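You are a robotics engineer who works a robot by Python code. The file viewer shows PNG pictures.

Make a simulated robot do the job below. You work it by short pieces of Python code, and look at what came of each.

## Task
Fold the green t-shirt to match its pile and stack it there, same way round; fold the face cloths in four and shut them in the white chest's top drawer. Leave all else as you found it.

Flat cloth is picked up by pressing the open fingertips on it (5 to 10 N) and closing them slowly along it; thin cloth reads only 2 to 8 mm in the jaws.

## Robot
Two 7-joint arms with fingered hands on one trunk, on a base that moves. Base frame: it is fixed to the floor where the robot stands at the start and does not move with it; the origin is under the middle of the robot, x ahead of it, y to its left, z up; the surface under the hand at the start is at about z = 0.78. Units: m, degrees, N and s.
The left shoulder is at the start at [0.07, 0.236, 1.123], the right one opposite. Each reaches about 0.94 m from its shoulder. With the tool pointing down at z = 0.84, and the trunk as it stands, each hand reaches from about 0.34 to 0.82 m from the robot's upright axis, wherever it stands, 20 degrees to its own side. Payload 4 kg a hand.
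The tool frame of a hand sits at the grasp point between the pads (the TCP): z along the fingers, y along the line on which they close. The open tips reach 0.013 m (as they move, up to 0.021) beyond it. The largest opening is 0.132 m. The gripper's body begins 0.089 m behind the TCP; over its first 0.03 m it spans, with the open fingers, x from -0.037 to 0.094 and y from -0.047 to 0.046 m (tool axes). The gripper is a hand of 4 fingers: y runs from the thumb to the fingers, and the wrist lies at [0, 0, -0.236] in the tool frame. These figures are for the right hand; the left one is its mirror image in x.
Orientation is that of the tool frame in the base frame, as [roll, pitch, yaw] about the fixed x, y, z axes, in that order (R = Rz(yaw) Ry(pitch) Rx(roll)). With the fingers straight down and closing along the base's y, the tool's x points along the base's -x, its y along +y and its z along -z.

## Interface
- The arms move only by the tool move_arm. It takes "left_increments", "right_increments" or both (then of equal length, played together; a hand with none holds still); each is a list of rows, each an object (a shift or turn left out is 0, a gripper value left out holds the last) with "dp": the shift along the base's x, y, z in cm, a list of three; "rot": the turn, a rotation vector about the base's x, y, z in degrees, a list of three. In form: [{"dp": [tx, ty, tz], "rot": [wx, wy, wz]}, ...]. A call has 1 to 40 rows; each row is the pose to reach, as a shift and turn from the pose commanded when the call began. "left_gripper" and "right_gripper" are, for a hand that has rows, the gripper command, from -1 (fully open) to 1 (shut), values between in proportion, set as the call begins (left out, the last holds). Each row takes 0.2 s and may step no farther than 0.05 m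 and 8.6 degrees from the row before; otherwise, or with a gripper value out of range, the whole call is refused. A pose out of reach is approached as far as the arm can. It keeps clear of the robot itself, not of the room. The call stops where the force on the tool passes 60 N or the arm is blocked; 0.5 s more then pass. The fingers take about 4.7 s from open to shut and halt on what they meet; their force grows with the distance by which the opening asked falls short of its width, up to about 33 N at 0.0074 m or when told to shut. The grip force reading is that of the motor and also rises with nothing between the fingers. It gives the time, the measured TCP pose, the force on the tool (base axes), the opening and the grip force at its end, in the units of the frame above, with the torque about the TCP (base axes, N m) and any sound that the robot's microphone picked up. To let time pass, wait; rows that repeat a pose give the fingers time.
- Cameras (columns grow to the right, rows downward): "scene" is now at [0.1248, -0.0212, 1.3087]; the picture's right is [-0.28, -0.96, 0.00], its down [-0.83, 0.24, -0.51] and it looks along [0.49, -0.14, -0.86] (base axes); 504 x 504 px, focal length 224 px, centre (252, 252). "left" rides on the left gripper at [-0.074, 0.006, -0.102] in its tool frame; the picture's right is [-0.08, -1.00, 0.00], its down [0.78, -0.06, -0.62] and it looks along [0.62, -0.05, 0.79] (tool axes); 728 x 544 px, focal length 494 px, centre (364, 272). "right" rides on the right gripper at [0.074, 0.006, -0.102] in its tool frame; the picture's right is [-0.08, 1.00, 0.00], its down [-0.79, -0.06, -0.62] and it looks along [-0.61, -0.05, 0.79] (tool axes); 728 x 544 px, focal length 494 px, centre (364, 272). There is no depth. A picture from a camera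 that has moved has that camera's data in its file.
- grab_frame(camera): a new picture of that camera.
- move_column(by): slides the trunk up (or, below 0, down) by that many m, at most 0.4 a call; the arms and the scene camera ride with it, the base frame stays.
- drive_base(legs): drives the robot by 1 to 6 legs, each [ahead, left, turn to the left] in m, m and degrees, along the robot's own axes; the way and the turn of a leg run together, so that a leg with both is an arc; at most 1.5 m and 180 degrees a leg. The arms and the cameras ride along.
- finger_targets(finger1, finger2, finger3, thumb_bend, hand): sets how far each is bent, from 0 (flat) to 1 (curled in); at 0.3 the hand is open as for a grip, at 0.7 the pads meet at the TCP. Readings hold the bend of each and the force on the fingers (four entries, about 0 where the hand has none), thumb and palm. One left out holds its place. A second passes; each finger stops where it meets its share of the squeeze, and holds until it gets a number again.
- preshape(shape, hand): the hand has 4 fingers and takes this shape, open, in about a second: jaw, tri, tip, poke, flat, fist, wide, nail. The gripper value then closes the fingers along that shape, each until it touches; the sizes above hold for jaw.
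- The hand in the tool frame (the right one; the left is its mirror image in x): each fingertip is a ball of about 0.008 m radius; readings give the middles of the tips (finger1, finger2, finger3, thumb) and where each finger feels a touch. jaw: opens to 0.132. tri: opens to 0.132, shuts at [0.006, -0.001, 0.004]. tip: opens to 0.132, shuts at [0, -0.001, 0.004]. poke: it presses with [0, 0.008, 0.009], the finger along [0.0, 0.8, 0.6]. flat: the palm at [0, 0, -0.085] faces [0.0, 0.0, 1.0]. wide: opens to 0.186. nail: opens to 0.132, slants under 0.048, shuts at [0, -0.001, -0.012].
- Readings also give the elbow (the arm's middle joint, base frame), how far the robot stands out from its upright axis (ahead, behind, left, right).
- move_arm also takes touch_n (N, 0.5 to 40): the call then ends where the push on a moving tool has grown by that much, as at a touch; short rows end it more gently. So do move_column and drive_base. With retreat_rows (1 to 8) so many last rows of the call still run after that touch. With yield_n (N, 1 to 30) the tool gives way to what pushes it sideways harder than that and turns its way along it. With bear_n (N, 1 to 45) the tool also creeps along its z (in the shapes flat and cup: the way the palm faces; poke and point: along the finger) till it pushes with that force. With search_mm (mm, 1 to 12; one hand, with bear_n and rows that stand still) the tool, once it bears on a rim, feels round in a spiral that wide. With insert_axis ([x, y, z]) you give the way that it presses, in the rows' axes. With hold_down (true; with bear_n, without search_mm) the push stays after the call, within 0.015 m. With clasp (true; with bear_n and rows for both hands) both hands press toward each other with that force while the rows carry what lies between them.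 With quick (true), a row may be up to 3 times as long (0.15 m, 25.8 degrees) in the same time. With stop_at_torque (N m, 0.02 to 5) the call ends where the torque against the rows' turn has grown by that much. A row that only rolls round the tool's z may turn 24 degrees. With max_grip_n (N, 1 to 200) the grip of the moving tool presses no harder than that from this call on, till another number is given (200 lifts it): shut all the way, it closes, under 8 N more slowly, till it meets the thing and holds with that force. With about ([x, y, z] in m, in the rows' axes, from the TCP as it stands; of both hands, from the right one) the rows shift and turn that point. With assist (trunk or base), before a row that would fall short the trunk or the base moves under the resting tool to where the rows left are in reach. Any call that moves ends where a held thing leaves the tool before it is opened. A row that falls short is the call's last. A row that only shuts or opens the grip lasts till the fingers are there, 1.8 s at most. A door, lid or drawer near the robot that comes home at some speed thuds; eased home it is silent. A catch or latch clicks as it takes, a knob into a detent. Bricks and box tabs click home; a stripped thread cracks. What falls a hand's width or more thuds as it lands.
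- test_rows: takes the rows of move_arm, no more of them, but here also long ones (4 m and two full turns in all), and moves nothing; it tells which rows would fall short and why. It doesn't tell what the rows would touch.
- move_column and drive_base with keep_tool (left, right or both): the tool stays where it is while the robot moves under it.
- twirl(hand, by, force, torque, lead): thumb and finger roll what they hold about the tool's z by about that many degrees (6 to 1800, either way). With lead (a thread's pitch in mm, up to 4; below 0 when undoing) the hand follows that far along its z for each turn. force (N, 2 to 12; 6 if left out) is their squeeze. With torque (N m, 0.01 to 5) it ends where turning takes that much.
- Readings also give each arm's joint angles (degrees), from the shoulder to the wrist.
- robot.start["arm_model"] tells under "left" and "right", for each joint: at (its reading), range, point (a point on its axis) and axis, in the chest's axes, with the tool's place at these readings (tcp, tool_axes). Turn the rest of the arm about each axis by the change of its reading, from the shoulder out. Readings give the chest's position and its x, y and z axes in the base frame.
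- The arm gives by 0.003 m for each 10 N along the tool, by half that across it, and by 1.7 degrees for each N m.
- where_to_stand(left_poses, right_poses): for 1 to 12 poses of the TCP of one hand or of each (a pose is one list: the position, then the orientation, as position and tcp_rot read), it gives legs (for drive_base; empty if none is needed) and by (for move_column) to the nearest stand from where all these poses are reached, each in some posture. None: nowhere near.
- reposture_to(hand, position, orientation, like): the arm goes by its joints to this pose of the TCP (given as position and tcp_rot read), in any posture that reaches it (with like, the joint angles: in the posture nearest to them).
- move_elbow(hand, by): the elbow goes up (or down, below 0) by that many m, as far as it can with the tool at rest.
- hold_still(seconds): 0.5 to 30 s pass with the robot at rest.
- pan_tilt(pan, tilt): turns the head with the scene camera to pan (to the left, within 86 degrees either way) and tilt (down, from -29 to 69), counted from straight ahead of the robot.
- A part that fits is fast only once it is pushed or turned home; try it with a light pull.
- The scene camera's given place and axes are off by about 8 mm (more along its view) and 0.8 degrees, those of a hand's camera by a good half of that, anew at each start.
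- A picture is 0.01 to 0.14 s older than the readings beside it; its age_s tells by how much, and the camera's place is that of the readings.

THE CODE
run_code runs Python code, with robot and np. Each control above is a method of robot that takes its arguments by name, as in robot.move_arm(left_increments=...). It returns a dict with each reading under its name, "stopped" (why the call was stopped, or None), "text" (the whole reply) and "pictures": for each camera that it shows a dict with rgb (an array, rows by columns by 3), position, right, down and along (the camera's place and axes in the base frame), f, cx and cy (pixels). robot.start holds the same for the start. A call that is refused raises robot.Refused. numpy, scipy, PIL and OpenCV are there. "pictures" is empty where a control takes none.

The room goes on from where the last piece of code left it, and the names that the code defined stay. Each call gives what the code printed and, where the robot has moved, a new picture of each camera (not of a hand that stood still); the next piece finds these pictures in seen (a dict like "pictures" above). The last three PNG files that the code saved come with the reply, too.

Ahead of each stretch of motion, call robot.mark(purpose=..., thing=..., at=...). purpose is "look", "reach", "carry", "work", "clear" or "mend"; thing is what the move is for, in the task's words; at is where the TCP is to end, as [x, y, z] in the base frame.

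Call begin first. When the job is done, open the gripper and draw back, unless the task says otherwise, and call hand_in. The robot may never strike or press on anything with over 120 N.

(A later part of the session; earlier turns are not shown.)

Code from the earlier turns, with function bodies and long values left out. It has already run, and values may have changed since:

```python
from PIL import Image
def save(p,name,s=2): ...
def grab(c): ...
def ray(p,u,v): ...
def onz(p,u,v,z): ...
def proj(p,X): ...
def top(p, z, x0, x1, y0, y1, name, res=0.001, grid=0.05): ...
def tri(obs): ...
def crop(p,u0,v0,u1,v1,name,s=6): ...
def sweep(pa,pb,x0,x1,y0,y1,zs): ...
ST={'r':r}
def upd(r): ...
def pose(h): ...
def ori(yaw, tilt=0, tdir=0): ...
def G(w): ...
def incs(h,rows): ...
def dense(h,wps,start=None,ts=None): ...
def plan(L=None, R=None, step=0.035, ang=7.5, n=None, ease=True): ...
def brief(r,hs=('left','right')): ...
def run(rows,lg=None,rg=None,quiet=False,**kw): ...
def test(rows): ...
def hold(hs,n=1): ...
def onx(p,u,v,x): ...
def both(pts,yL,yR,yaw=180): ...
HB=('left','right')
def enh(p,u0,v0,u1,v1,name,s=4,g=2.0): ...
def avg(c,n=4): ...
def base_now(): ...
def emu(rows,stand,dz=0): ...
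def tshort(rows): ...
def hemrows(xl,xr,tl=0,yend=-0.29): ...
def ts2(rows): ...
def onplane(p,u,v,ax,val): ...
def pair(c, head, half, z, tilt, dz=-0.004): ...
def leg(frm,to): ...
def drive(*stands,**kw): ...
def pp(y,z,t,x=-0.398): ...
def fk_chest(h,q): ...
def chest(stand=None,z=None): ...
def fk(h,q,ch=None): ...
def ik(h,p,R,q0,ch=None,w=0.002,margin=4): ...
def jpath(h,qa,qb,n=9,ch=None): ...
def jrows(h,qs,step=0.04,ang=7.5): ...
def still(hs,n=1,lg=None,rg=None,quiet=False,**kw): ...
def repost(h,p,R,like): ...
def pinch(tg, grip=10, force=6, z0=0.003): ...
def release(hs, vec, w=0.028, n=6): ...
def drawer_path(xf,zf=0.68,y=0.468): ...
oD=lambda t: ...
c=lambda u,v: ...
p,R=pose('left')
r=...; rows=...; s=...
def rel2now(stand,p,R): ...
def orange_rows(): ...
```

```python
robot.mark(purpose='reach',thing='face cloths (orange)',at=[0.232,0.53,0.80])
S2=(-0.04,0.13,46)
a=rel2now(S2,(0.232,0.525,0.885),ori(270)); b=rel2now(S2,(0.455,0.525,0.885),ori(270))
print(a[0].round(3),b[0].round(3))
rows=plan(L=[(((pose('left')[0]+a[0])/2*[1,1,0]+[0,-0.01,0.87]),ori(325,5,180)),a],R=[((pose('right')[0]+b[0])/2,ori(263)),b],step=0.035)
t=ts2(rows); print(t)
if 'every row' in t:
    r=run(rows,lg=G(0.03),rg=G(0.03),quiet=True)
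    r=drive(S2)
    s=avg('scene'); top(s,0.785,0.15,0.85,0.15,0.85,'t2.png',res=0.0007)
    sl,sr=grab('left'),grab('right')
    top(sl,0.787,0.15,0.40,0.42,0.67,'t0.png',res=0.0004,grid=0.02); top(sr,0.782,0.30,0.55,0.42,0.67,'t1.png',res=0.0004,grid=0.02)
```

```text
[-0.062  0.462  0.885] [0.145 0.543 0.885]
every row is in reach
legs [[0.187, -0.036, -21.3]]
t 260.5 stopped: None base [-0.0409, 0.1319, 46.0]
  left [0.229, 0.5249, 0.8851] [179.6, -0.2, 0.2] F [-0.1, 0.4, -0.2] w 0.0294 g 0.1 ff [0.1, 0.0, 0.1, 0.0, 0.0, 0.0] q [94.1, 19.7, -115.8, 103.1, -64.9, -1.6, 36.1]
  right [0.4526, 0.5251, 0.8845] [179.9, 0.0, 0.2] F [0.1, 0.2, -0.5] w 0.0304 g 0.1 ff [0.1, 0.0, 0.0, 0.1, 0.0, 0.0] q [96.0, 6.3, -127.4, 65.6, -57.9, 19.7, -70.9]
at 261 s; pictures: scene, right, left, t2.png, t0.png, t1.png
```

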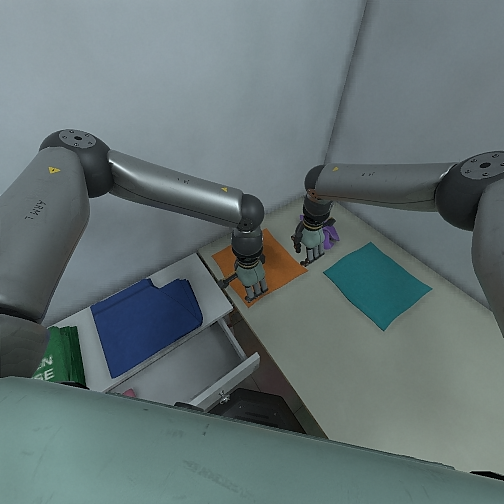

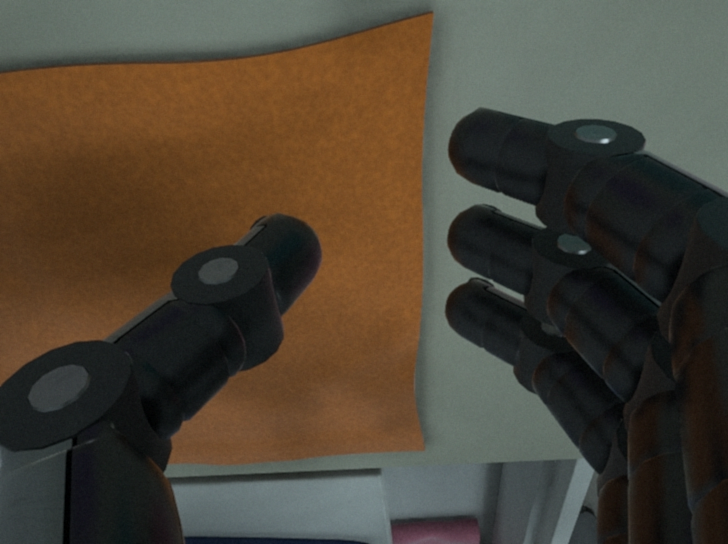

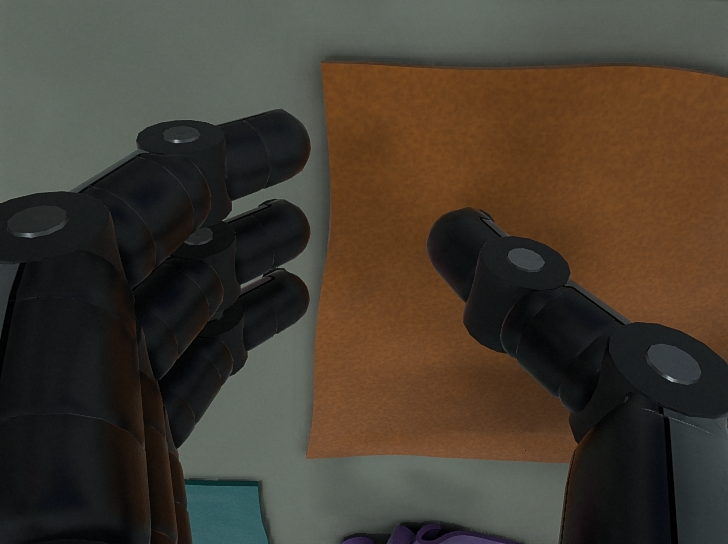

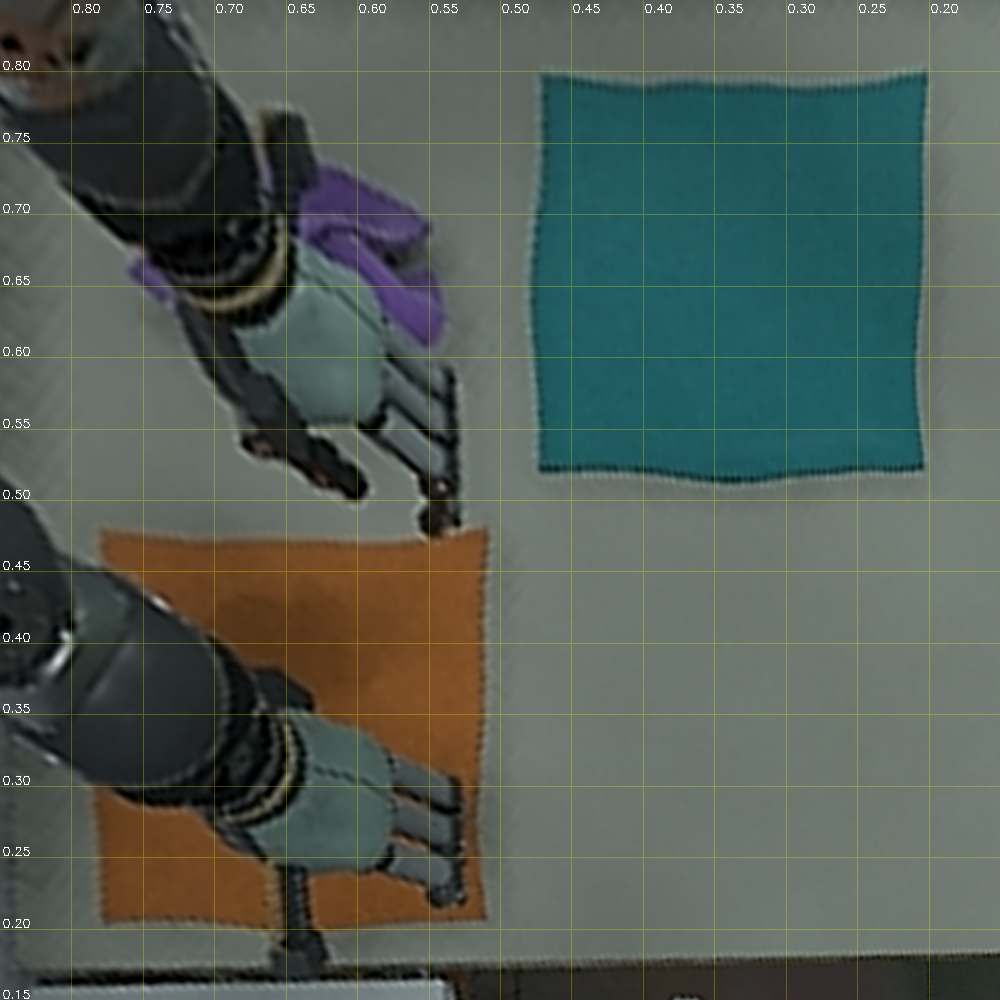

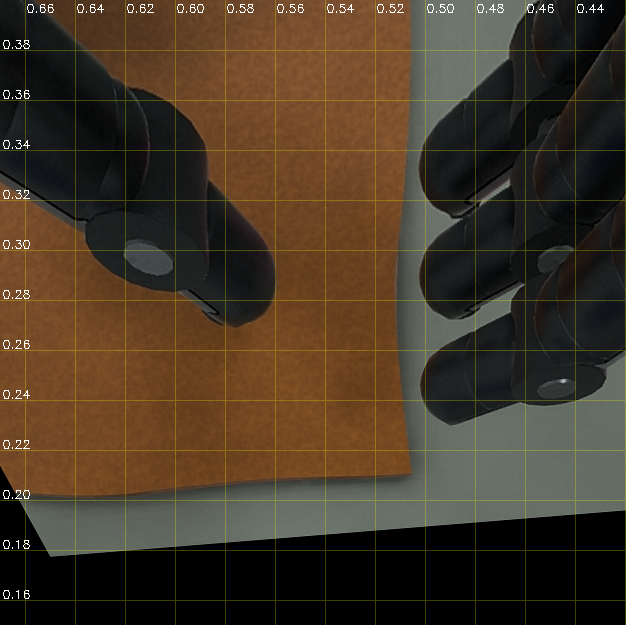

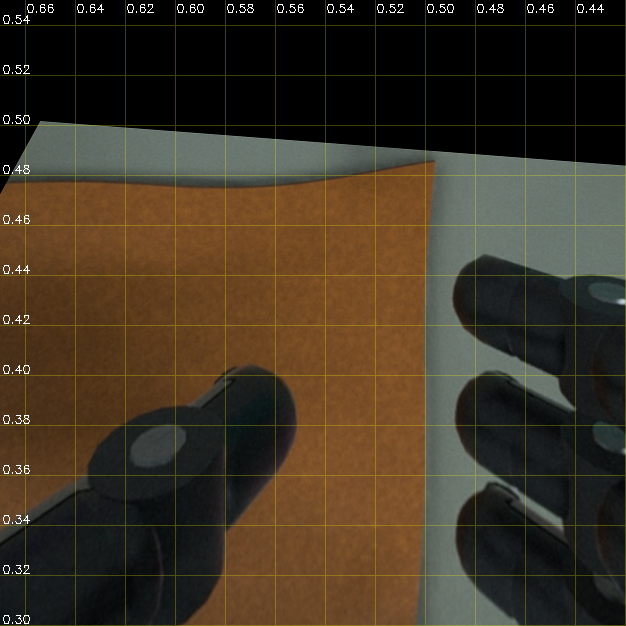

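```python
o=ori(270,1,90)
r=pinch({'left':((0.232,0.5225),o),'right':((0.462,0.5125),o)},grip=9,force=6)
```

```text
t 263.5 stopped: None base [-0.041, 0.1319, 46.0]
  left [0.2316, 0.5219, 0.7984] [-178.7, -0.1, 0.0] F [-1.4, 0.4, 7.1] w 0.0307 g 0.0 ff [0.7, 0.1, 1.6, 0.1, 0.0, 0.0] q [84.6, 15.2, -120.0, 93.5, -59.4, -8.3, 31.6]
  right [0.4619, 0.5134, 0.7933] [-178.8, -0.2, 0.2] F [-0.2, -0.1, 6.1] w 0.0297 g 0.0 ff [0.3, 0.1, 0.0, 0.1, 0.0, 0.1] q [84.6, 6.0, -127.5, 56.6, -53.0, 14.4, -76.4]
  >> left joints allow a turn about the tool's z of: [210.0, -150.0]
  >> right joints allow a turn about the tool's z of: [360.0, -110.0]
t 266.2 stopped: None base [-0.041, 0.132, 46.0]
  left [0.2321, 0.5243, 0.7977] [-178.6, -0.1, 0.0] F [0.1, 2.5, 4.4] w 0.004 g 8.6 ff [0.0, 0.0, 0.0, 0.0, 0.1, 0.0] q [84.6, 15.2, -120.0, 93.4, -59.5, -8.4, 31.5]
  right [0.4617, 0.515, 0.7932] [-178.8, -0.2, 0.2] F [-0.6, 1.8, 5.4] w 0.0046 g 9.5 ff [0.0, 0.1, 0.1, 0.1, 0.1, 0.0] q [84.6, 5.9, -127.4, 56.4, -53.0, 14.5, -76.4]
  >> left joints allow a turn about the tool's z of: [210.0, -150.0]
  >> right joints allow a turn about the tool's z of: [360.0, -110.0]
left [[-0.0229, -0.0054, 0.0027], [-0.0004, 0.0016, 0.0049], [0.023, -0.0027, 0.0035], [-0.0006, -0.0179, 0.0021]]
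right [[0.0231, -0.005, 0.0037], [-0.0004, 0.0013, 0.0049], [-0.0231, -0.0015, 0.0042], [-0.0002, -0.0182, 0.0014]]
at 266 s; pictures: scene, right, left
```

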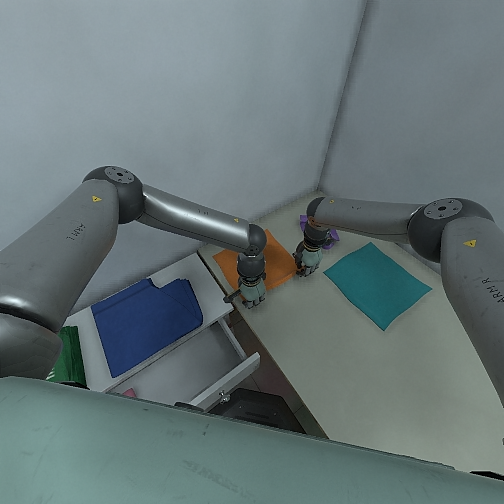

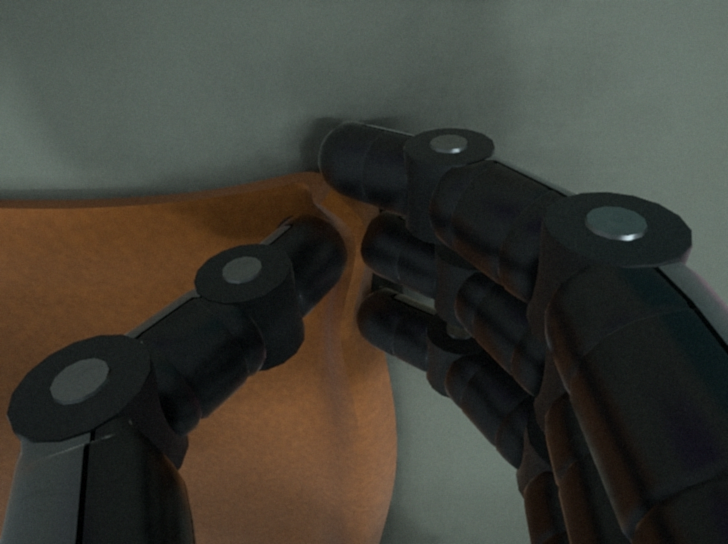

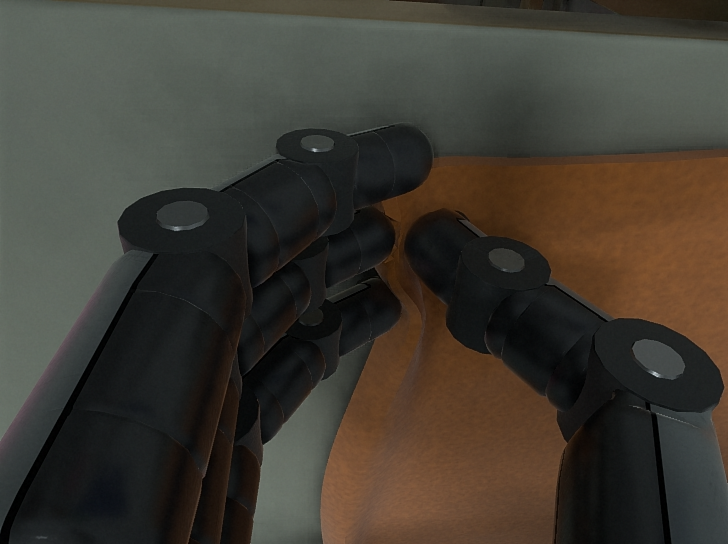

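```python
robot.mark(purpose='work',thing='face cloths (orange)',at=[0.242,0.50,0.81])
pts=[(0.515,0.82,0,0),(0.42,0.85,6,0.004),(0.32,0.87,13,0.008)]
rows=plan(L=[((0.232+dx,y,z),ori(270,t,270)) for y,z,t,dx in pts],R=[((0.462+dx,y-0.008,z-0.004),ori(270,t,270)) for y,z,t,dx in pts],step=0.025)
t=ts2(rows); print(t)
if 'every row' in t:
    r=run(rows)
    s=avg('scene'); top(s,0.785,0.15,0.6,0.25,0.7,'t2.png',res=0.0005,grid=0.02)
```

```text
every row is in reach
t 269.4 stopped: None base [-0.041, 0.1319, 46.0]
  left [0.2402, 0.3174, 0.8686] [166.7, 0.1, -0.3] F [0.4, 0.2, -0.4] w 0.002 g 8.9 ff [0.0, 0.1, 0.1, 0.1, 0.0, 0.0] q [83.1, 5.8, -108.0, 106.2, -63.3, -3.8, 51.9]
  right [0.4696, 0.3095, 0.8633] [166.7, 0.0, -0.1] F [-0.4, -0.2, -0.5] w 0.003 g 9.2 ff [0.0, 0.0, 0.1, 0.1, 0.0, 0.1] q [97.4, 28.9, -128.5, 95.1, -67.2, 8.1, -69.9]
  >> left joints allow a turn about the tool's z of: [240.0, -120.0]
  >> right joints allow a turn about the tool's z of: [240.0, -110.0]
at 269 s; pictures: scene, right, left, t2.png
```

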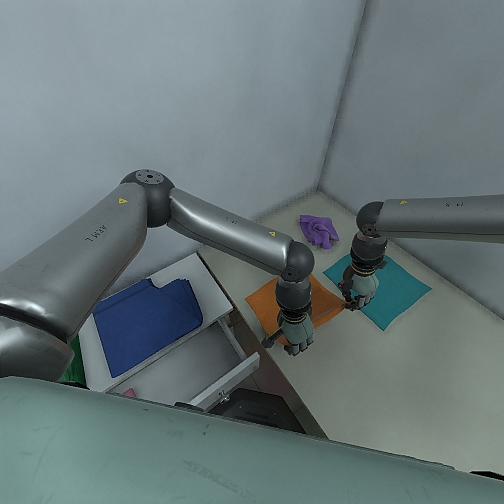

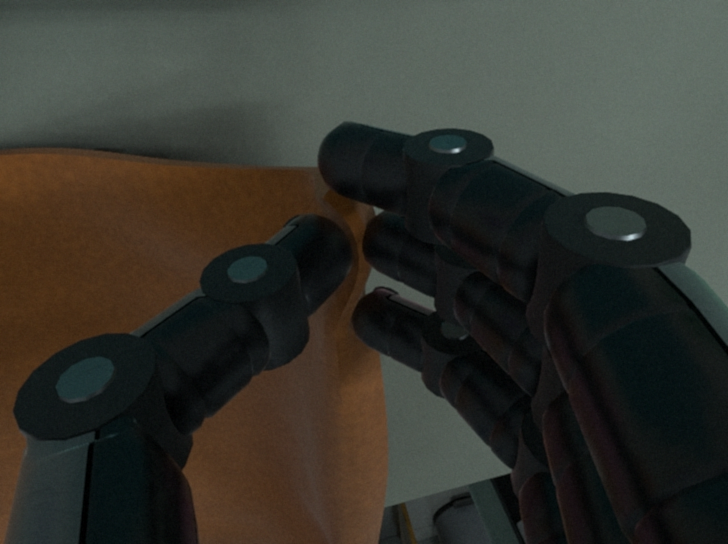

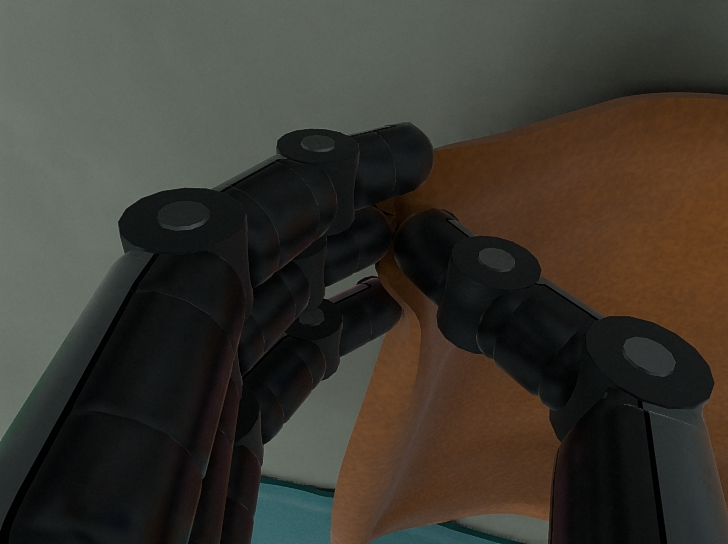

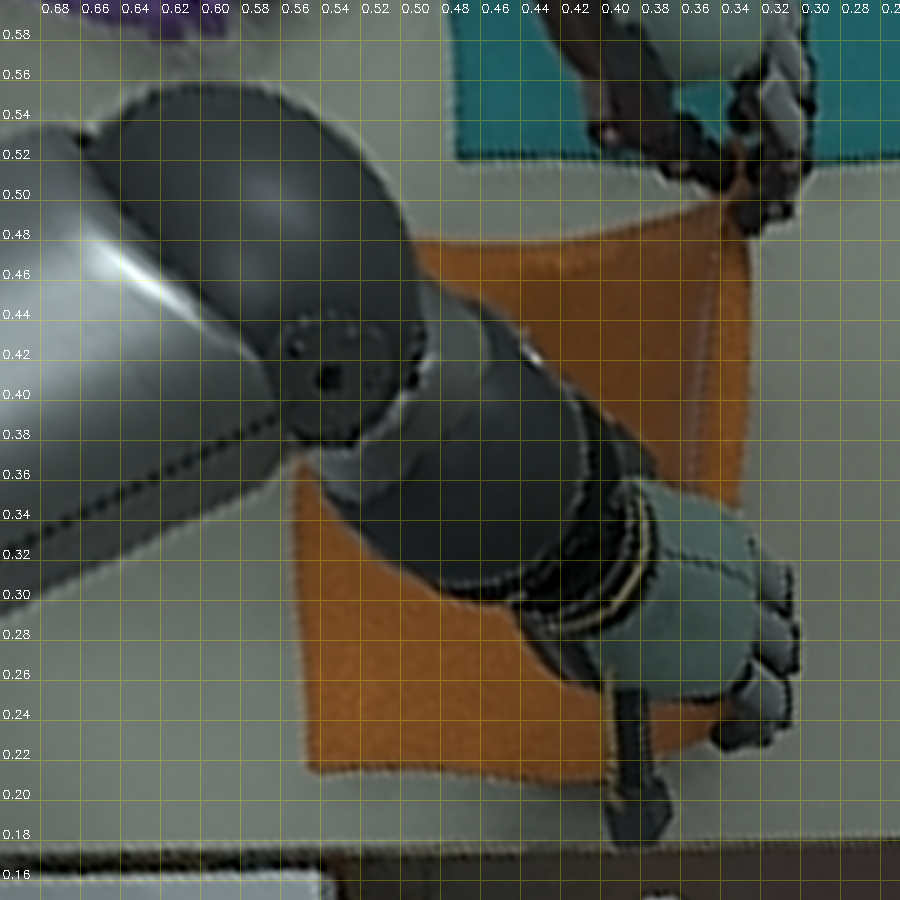

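```python
pts=[(0.365,0.893,14),(0.42,0.895,14),(0.475,0.868,13),(0.503,0.835,12)]
rows=plan(L=[((0.238,y,z),ori(270,t,270)) for y,z,t in pts],R=[((0.468,y-0.008,z-0.004),ori(270,t,270)) for y,z,t in pts],step=0.022)
t=ts2({'left':rows['left']+[((0.238,0.54,0.812),ori(270,12,270))],'right':rows['right']+[((0.468,0.532,0.808),ori(270,12,270))]}); print(t)
r=run(rows)
```

```text
right hand would fall short: row 13 (row 13: joint 3 at its end (1 is at the shoulder); short by 0.027 m and 0.0 degrees
t 273.2 stopped: None base [-0.041, 0.1319, 46.0]
  left [0.238, 0.5029, 0.835] [168.1, 0.0, 0.1] F [0.6, 0.1, -0.5] w 0.002 g 9.0 ff [0.0, 0.0, 0.0, 0.0, 0.1, 0.1] q [84.9, 20.8, -113.4, 93.3, -59.8, 4.3, 25.8]
  right [0.468, 0.4946, 0.8308] [168.4, 0.1, 0.0] F [-1.0, 0.1, -0.6] w 0.003 g 8.9 ff [0.0, 0.1, 0.1, 0.0, 0.0, 0.0] q [85.5, -4.7, -134.1, 40.8, -67.7, 29.8, -83.6]
  >> left joints allow a turn about the tool's z of: [210.0, -150.0]
  >> right joints allow a turn about the tool's z of: [280.0, -100.0]
at 273 s; pictures: scene, right, left
```

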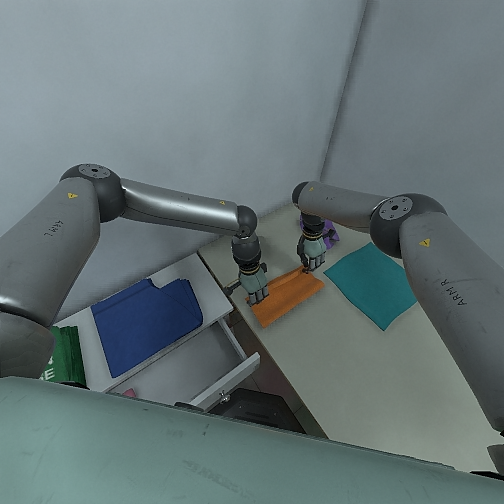

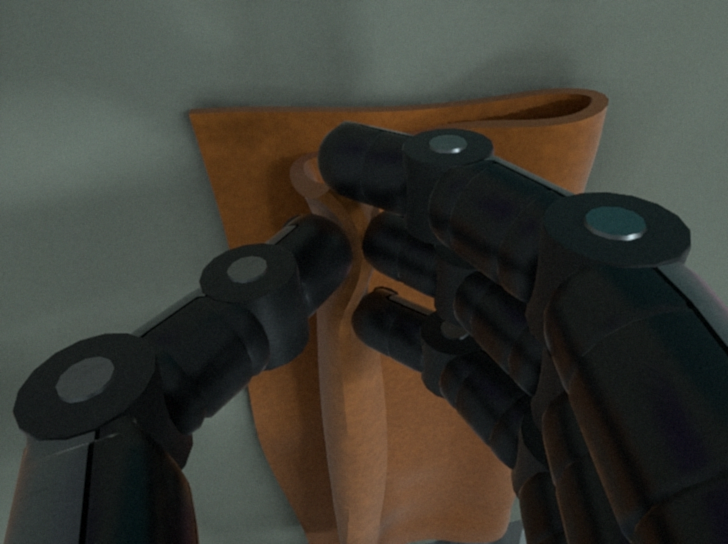

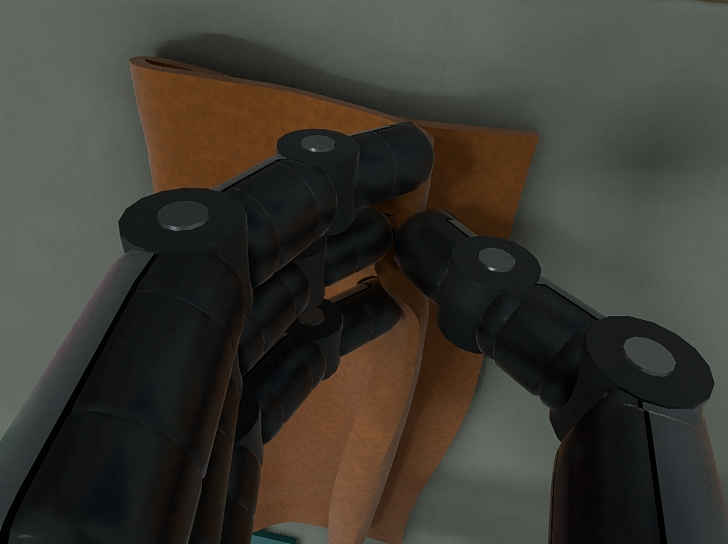

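```python
sl,sr=seen['left'],seen['right']
print('L corner',onz(sl,538,134,0.787).round(3),'fold',onz(sl,130,62,0.79).round(3)); print('R corner',onz(sr,188,112,0.782).round(3),'fold',onz(sr,607,100,0.787).round(3))
print(ST['r']['left_fingertips'],ST['r']['right_fingertips'])
for t in (12,8,4): print(t,ts2({'right':[((0.467,0.522,0.806),ori(270,t,270)),((0.467,0.534,0.812),ori(270,t,270))]}))
```

```text
L corner [0.218 0.544 0.787] fold [0.214 0.415 0.79 ]
R corner [0.493 0.535 0.782] fold [0.478 0.403 0.787]
[[-0.0229, -0.0054, 0.0027], [-0.0003, 0.0017, 0.006], [0.023, -0.0027, 0.0035], [-0.0006, -0.0158, 0.002]] [[0.0231, -0.005, 0.0037], [-0.0004, 0.0027, 0.0057], [-0.0227, -0.0019, 0.0031], [-0.0004, -0.0162, 0.0017]]
12 right hand would fall short: row 1, 2 (row 1: joint 3 at its end (1 is at the shoulder); short by 0.019 m and 0.0 degrees
8 right hand would fall short: row 2 (row 2: joint 3 at its end (1 is at the shoulder); short by 0.004 m and 0.0 degrees
4 every row is in reach
at 273 s; pictures: scene
```

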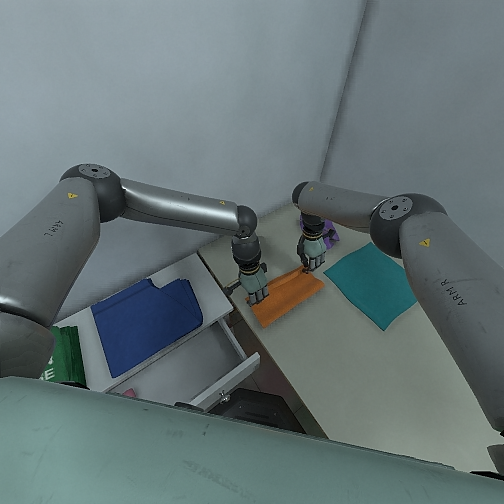

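```python
o=ori(270,8,270)
r=run(plan(L=[((0.238,0.511,0.808),o)],R=[((0.470,0.503,0.804),o)],step=0.012),quiet=True)
robot.mark(purpose='clear',thing='face cloths (orange)',at=[0.238,0.55,0.86])
r=release(HB,(0,0.012,0.004))
```

```text
t 276.1 stopped: None base [-0.041, 0.1319, 46.0]
  left [0.2376, 0.5232, 0.8115] [171.5, 0.0, 0.1] F [-0.1, 0.2, -0.6] w 0.0274 g 0.0 ff [0.1, 0.0, 0.1, 0.0, 0.0, 0.0] q [84.1, 19.5, -116.4, 90.3, -58.0, 1.8, 24.4]
  right [0.4705, 0.5159, 0.8085] [171.5, 0.0, 0.0] F [0.1, 0.1, -0.2] w 0.0294 g 0.0 ff [0.0, 0.0, 0.0, 0.1, 0.0, 0.0] q [80.8, -8.1, -135.8, 31.0, -64.7, 31.5, -86.0]
  >> left joints allow a turn about the tool's z of: [210.0, -160.0]
  >> right joints allow a turn about the tool's z of: [270.0, -100.0]
at 276 s; pictures: scene, right, left
```

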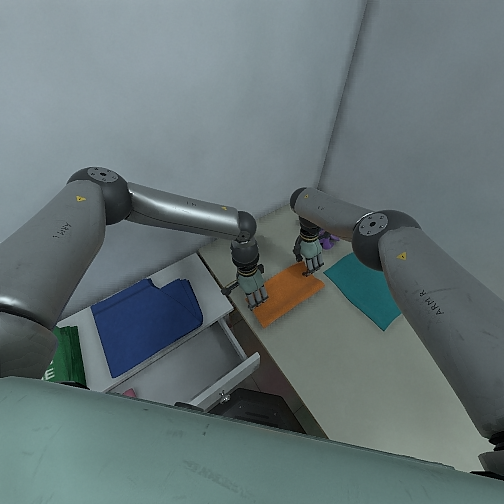

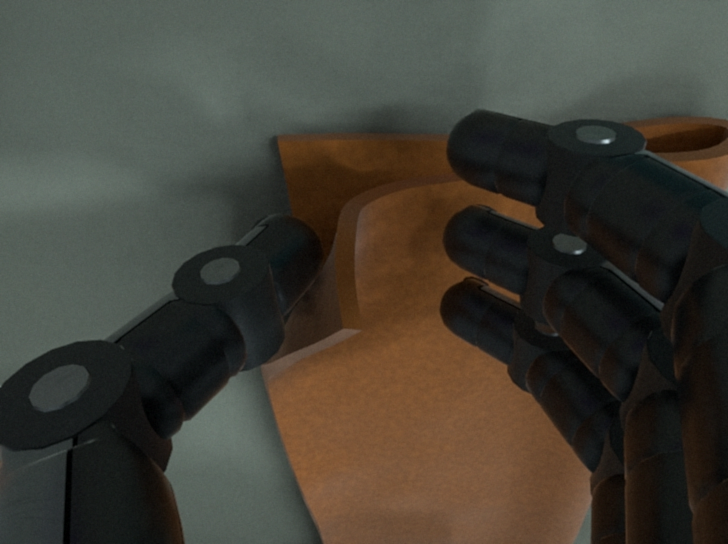

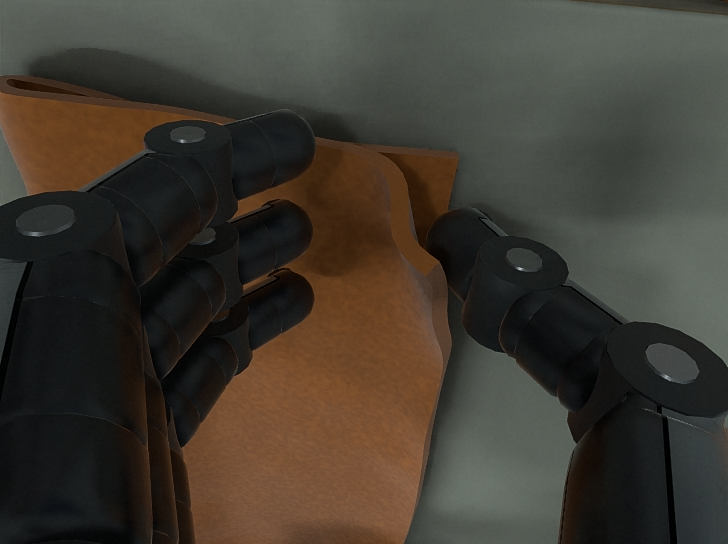

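```python
o=ori(270,3,90)
rows=plan(L=[((0.238,0.55,0.816),ori(270)),((0.237,0.572,0.824),o),((0.22,0.585,0.87),ori(280))],R=[((0.472,0.542,0.811),ori(270,1,90)),((0.474,0.562,0.817),ori(270,6,90)),((0.474,0.555,0.86),ori(260,4,90))],step=0.014)
t=ts2(rows); print(t)
if 'every row' in t:
    r=run(rows,quiet=True)
    robot.mark(purpose='reach',thing='face cloths (orange)',at=[0.468,0.473,0.80])
    rows=plan(L=[((0.12,0.60,0.95),ori(320))],R=[((0.465,0.472,0.87),ori(180))],step=0.035)
    t=ts2(rows); print(t)
    if 'every row' in t:
        r=run(rows,rg=G(0.034))
        s=avg('scene'); top(s,0.788,0.15,0.6,0.25,0.7,'t2.png',res=0.0005,grid=0.02)
        sr=grab('right'); top(sr,0.786,0.30,0.55,0.36,0.61,'t1.png',res=0.0004,grid=0.02)
```

```text
every row is in reach
every row is in reach
t 282.0 stopped: None base [-0.041, 0.1319, 46.0]
  left [0.1201, 0.6003, 0.9502] [179.8, -0.1, 50.0] F [0.1, 0.1, -0.4] w 0.0274 g 0.0 ff [0.0, 0.0, 0.1, 0.0, 0.0, 0.0] q [101.6, 43.5, -113.4, 118.6, -72.2, -0.1, 77.2]
  right [0.4646, 0.4721, 0.8698] [-179.8, 0.0, -90.0] F [0.0, 0.3, 0.0] w 0.034 g 0.1 ff [0.1, 0.1, 0.0, 0.0, 0.0, 0.0] q [83.2, 20.4, -101.8, 71.8, -74.4, -2.1, 8.1]
  >> left joints allow a turn about the tool's z of: [250.0, -90.0]
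  >> right joints allow a turn about the tool's z of: [170.0, -200.0]
at 282 s; pictures: scene, right, left, t2.png, t1.png
```

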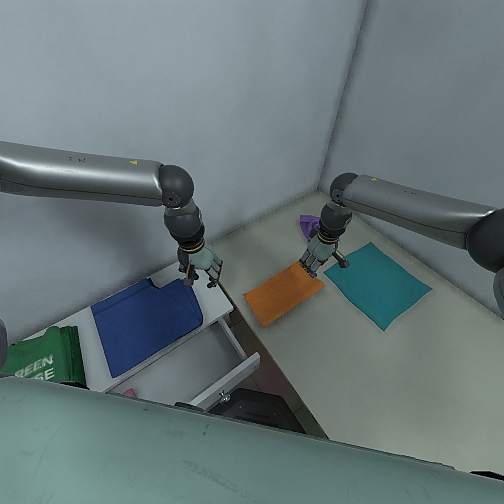

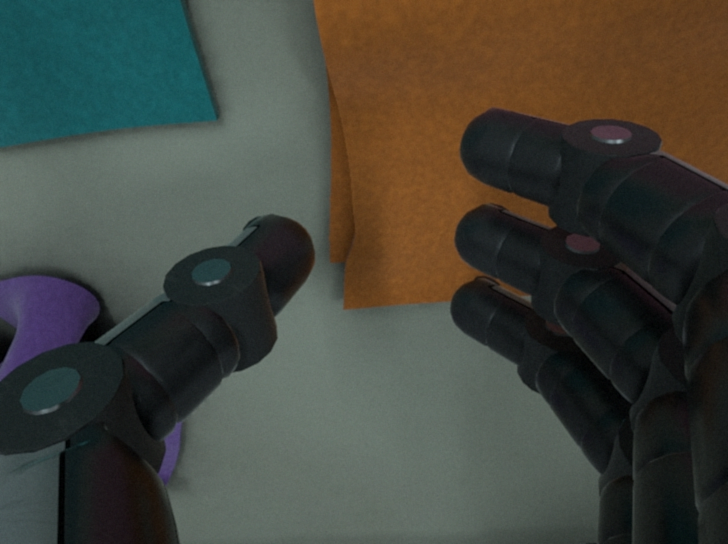

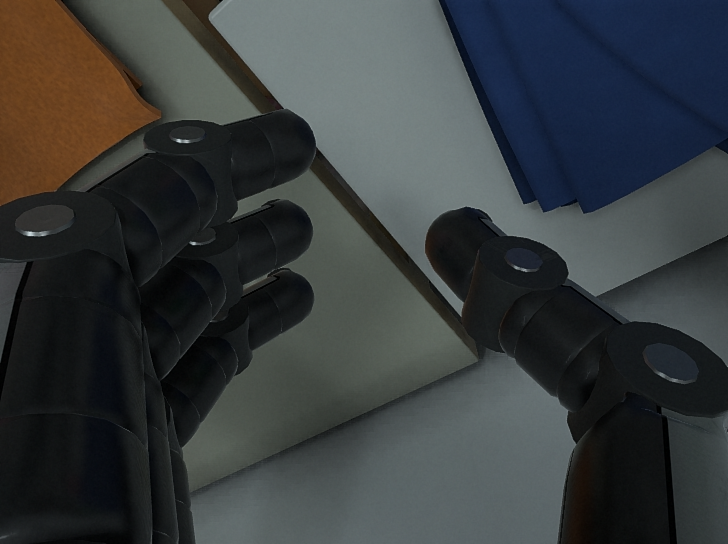

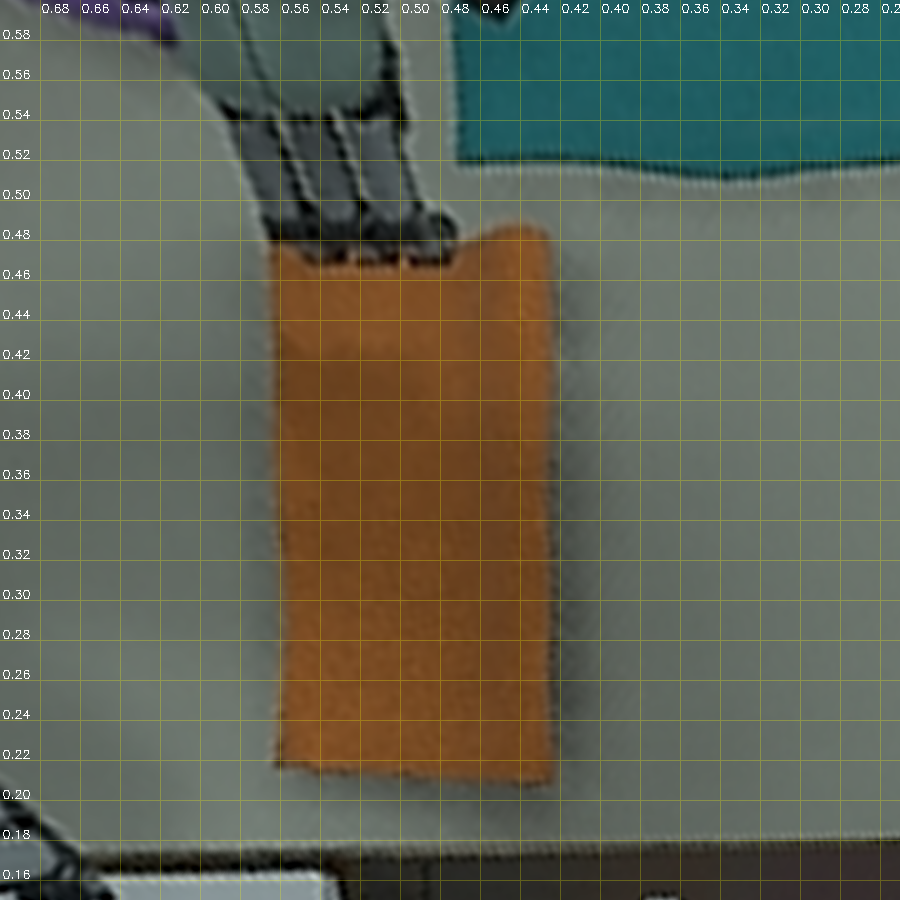

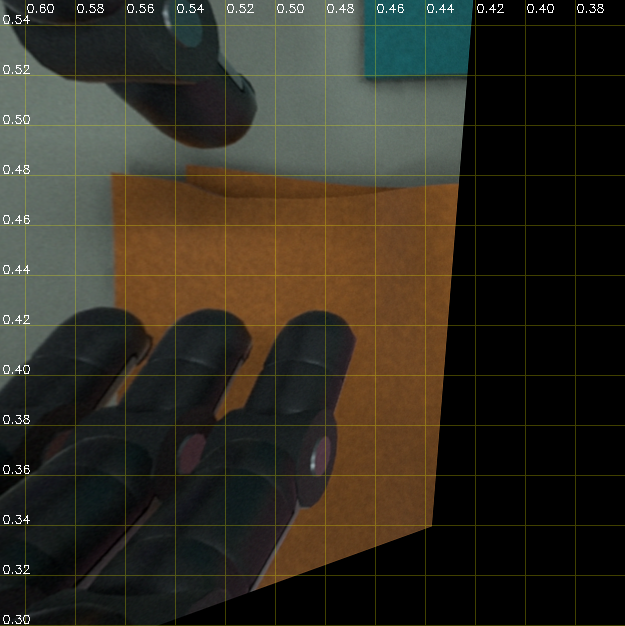

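```python
robot.mark(purpose='mend',thing='face cloths (orange)',at=[0.385,0.448,0.805])
o=ori(270,12,90)
rows=plan(R=[((0.41,0.476,0.845),ori(245,8,90)),((0.385,0.476,0.82),o),((0.385,0.476,0.8053),o)],step=0.022)
t=ts2(rows); print(t)
r=run(rows)
pa=grab('right')
r=run({'right':[((0.385,0.476-0.004*i,0.8053),o) for i in range(1,7)]})
s=avg('scene'); top(s,0.788,0.15,0.6,0.25,0.7,'t2.png',res=0.0005,grid=0.02); save(pa,'c.png',1)
```

```text
every row is in reach
t 285.9 stopped: None base [-0.041, 0.1319, 46.0]
  right [0.3849, 0.4766, 0.8058] [-168.2, 0.3, 0.0] F [0.0, -0.2, 0.2] w 0.035 g 0.1 ff [0.0, 0.0, 0.1, 0.0, 0.1, 0.0] q [83.9, 21.9, -118.0, 89.7, -48.5, -10.2, -67.6]
  >> right joints allow a turn about the tool's z of: [270.0, -120.0]
t 287.5 stopped: None base [-0.041, 0.1319, 46.0]
  right [0.3852, 0.4522, 0.8052] [-167.8, 0.0, -0.1] F [-0.2, 1.0, 0.8] w 0.0343 g 0.2 ff [0.1, 0.1, 0.0, 0.0, 0.1, 0.1] q [84.0, 25.7, -118.7, 94.8, -47.6, -13.0, -67.4]
  >> right joints allow a turn about the tool's z of: [260.0, -120.0]
at 288 s; pictures: scene, right, t2.png, c.png
```

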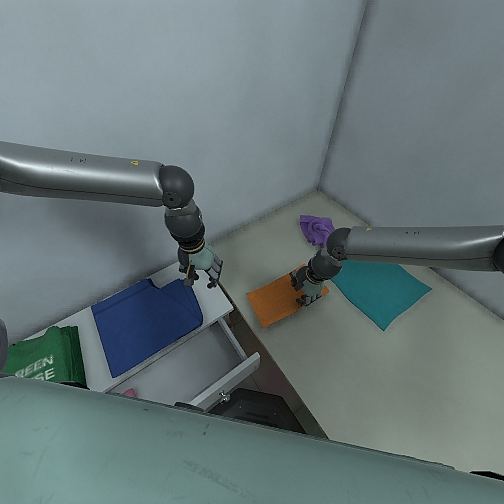

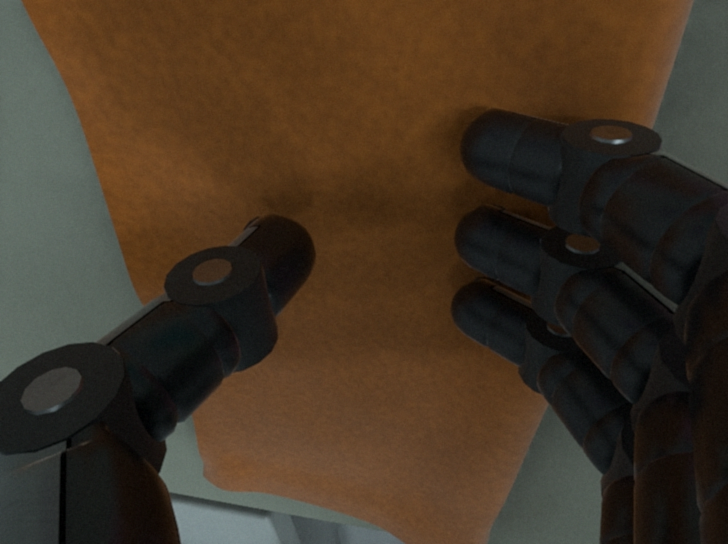

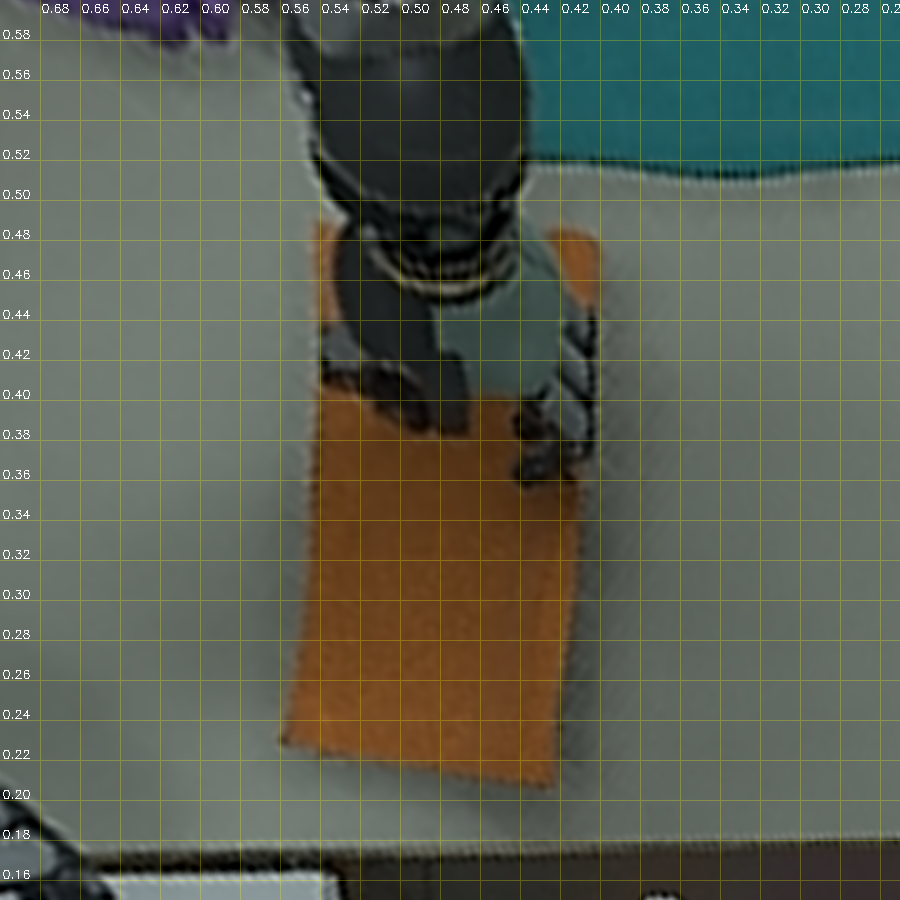

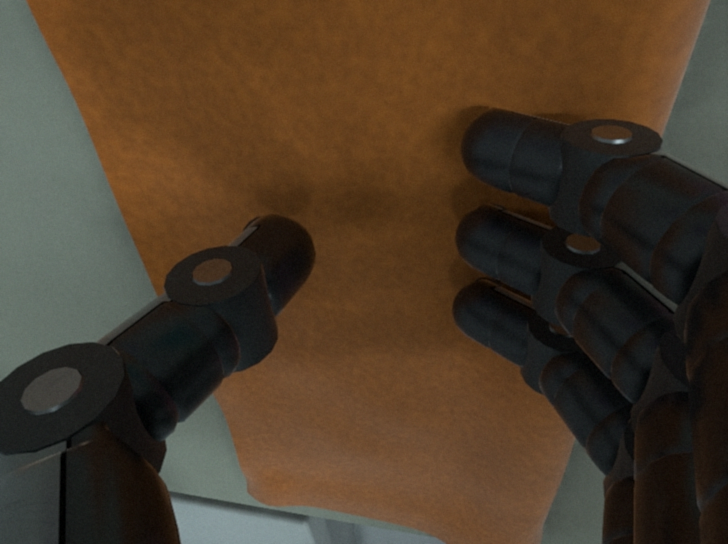

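```python
ps=avg('scene'); pr=avg('right'); pl=avg('left')
save(ps['rgb'],'s.png') if False else None
print(pose('left'),pose('right'))
```

```text
(array([0.1201, 0.6001, 0.95  ]), Rotation.from_matrix(array([[ 6.44123630e-01,  7.64916741e-01,  2.67007397e-03],
                            [ 7.64921401e-01, -6.44119706e-01, -2.24841106e-03],
                            [ 2.16840434e-19,  3.49065142e-03, -9.99993908e-01]]))) (array([0.3852, 0.4522, 0.8052]), Rotation.from_matrix(array([[ 9.99998477e-01, -1.70591169e-03,  3.68831162e-04],
                            [-1.74532837e-03, -9.77414406e-01,  2.11324475e-01],
                            [ 0.00000000e+00, -2.11324796e-01, -9.77415894e-01]])))
at 288 s; pictures: none, as the robot has not moved
```

```python
Image.fromarray(ps['rgb']).resize((1008,1008),Image.BICUBIC).save('s.png')
Image.fromarray(pr['rgb']).save('r.png')
top(ps,0.785,0.15,0.9,0.1,0.85,'t.png',res=0.0008)
```

```text
at 288 s; pictures: s.png, r.png, t.png
```

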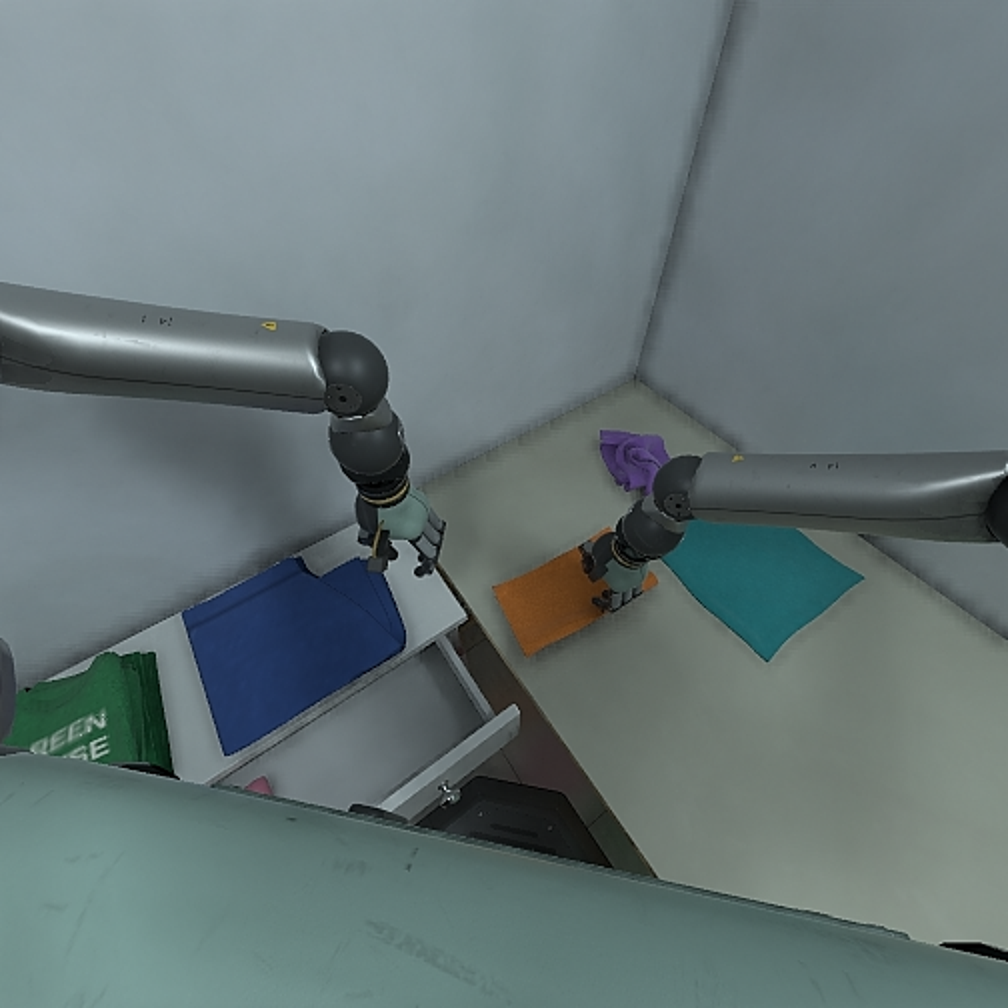

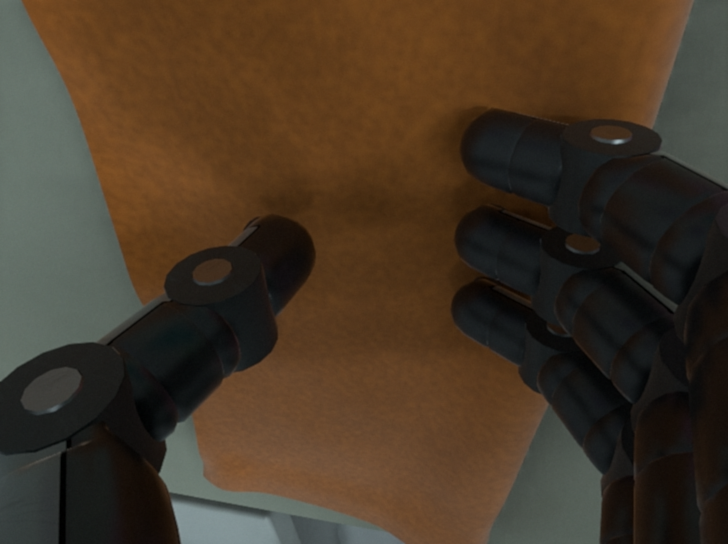

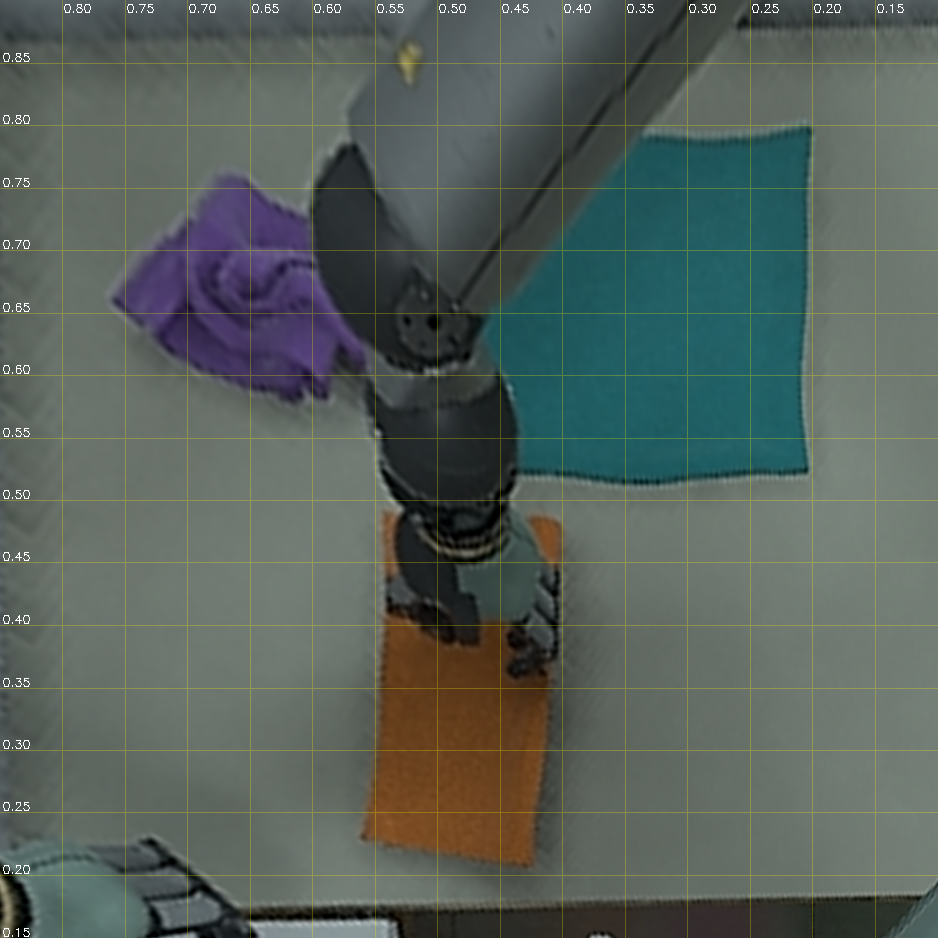

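```python
robot.mark(purpose='reach',thing='face cloths (orange)',at=[0.47,0.47,0.797])
rows=plan(R=[((0.387,0.452,0.83),ori(268,10,90)),((0.43,0.46,0.87),ori(225,4,90)),((0.472,0.468,0.868),ori(180))])
t=ts2(rows); print(t)
if 'every row' in t:
    run(rows,rg=G(0.034))
    pr=avg('right'); ps=avg('scene')
    Image.fromarray(pr['rgb']).save('r.png')
    top(pr,0.783,0.33,0.58,0.36,0.61,'t.png',res=0.0003,grid=0.02)
    top(ps,0.785,0.15,0.6,0.3,0.7,'t2.png',res=0.0005)
```

```text
every row is in reach
t 290.9 stopped: None base [-0.041, 0.1319, 46.0]
  right [0.4722, 0.4681, 0.8674] [179.9, -0.3, -90.0] F [0.2, 0.1, -0.2] w 0.0347 g 0.1 ff [0.1, 0.0, 0.0, 0.1, 0.1, 0.1] q [85.9, 20.2, -107.5, 71.9, -70.9, 2.1, 8.9]
  >> right joints allow a turn about the tool's z of: [170.0, -200.0]
at 291 s; pictures: scene, right, r.png, t.png, t2.png
```

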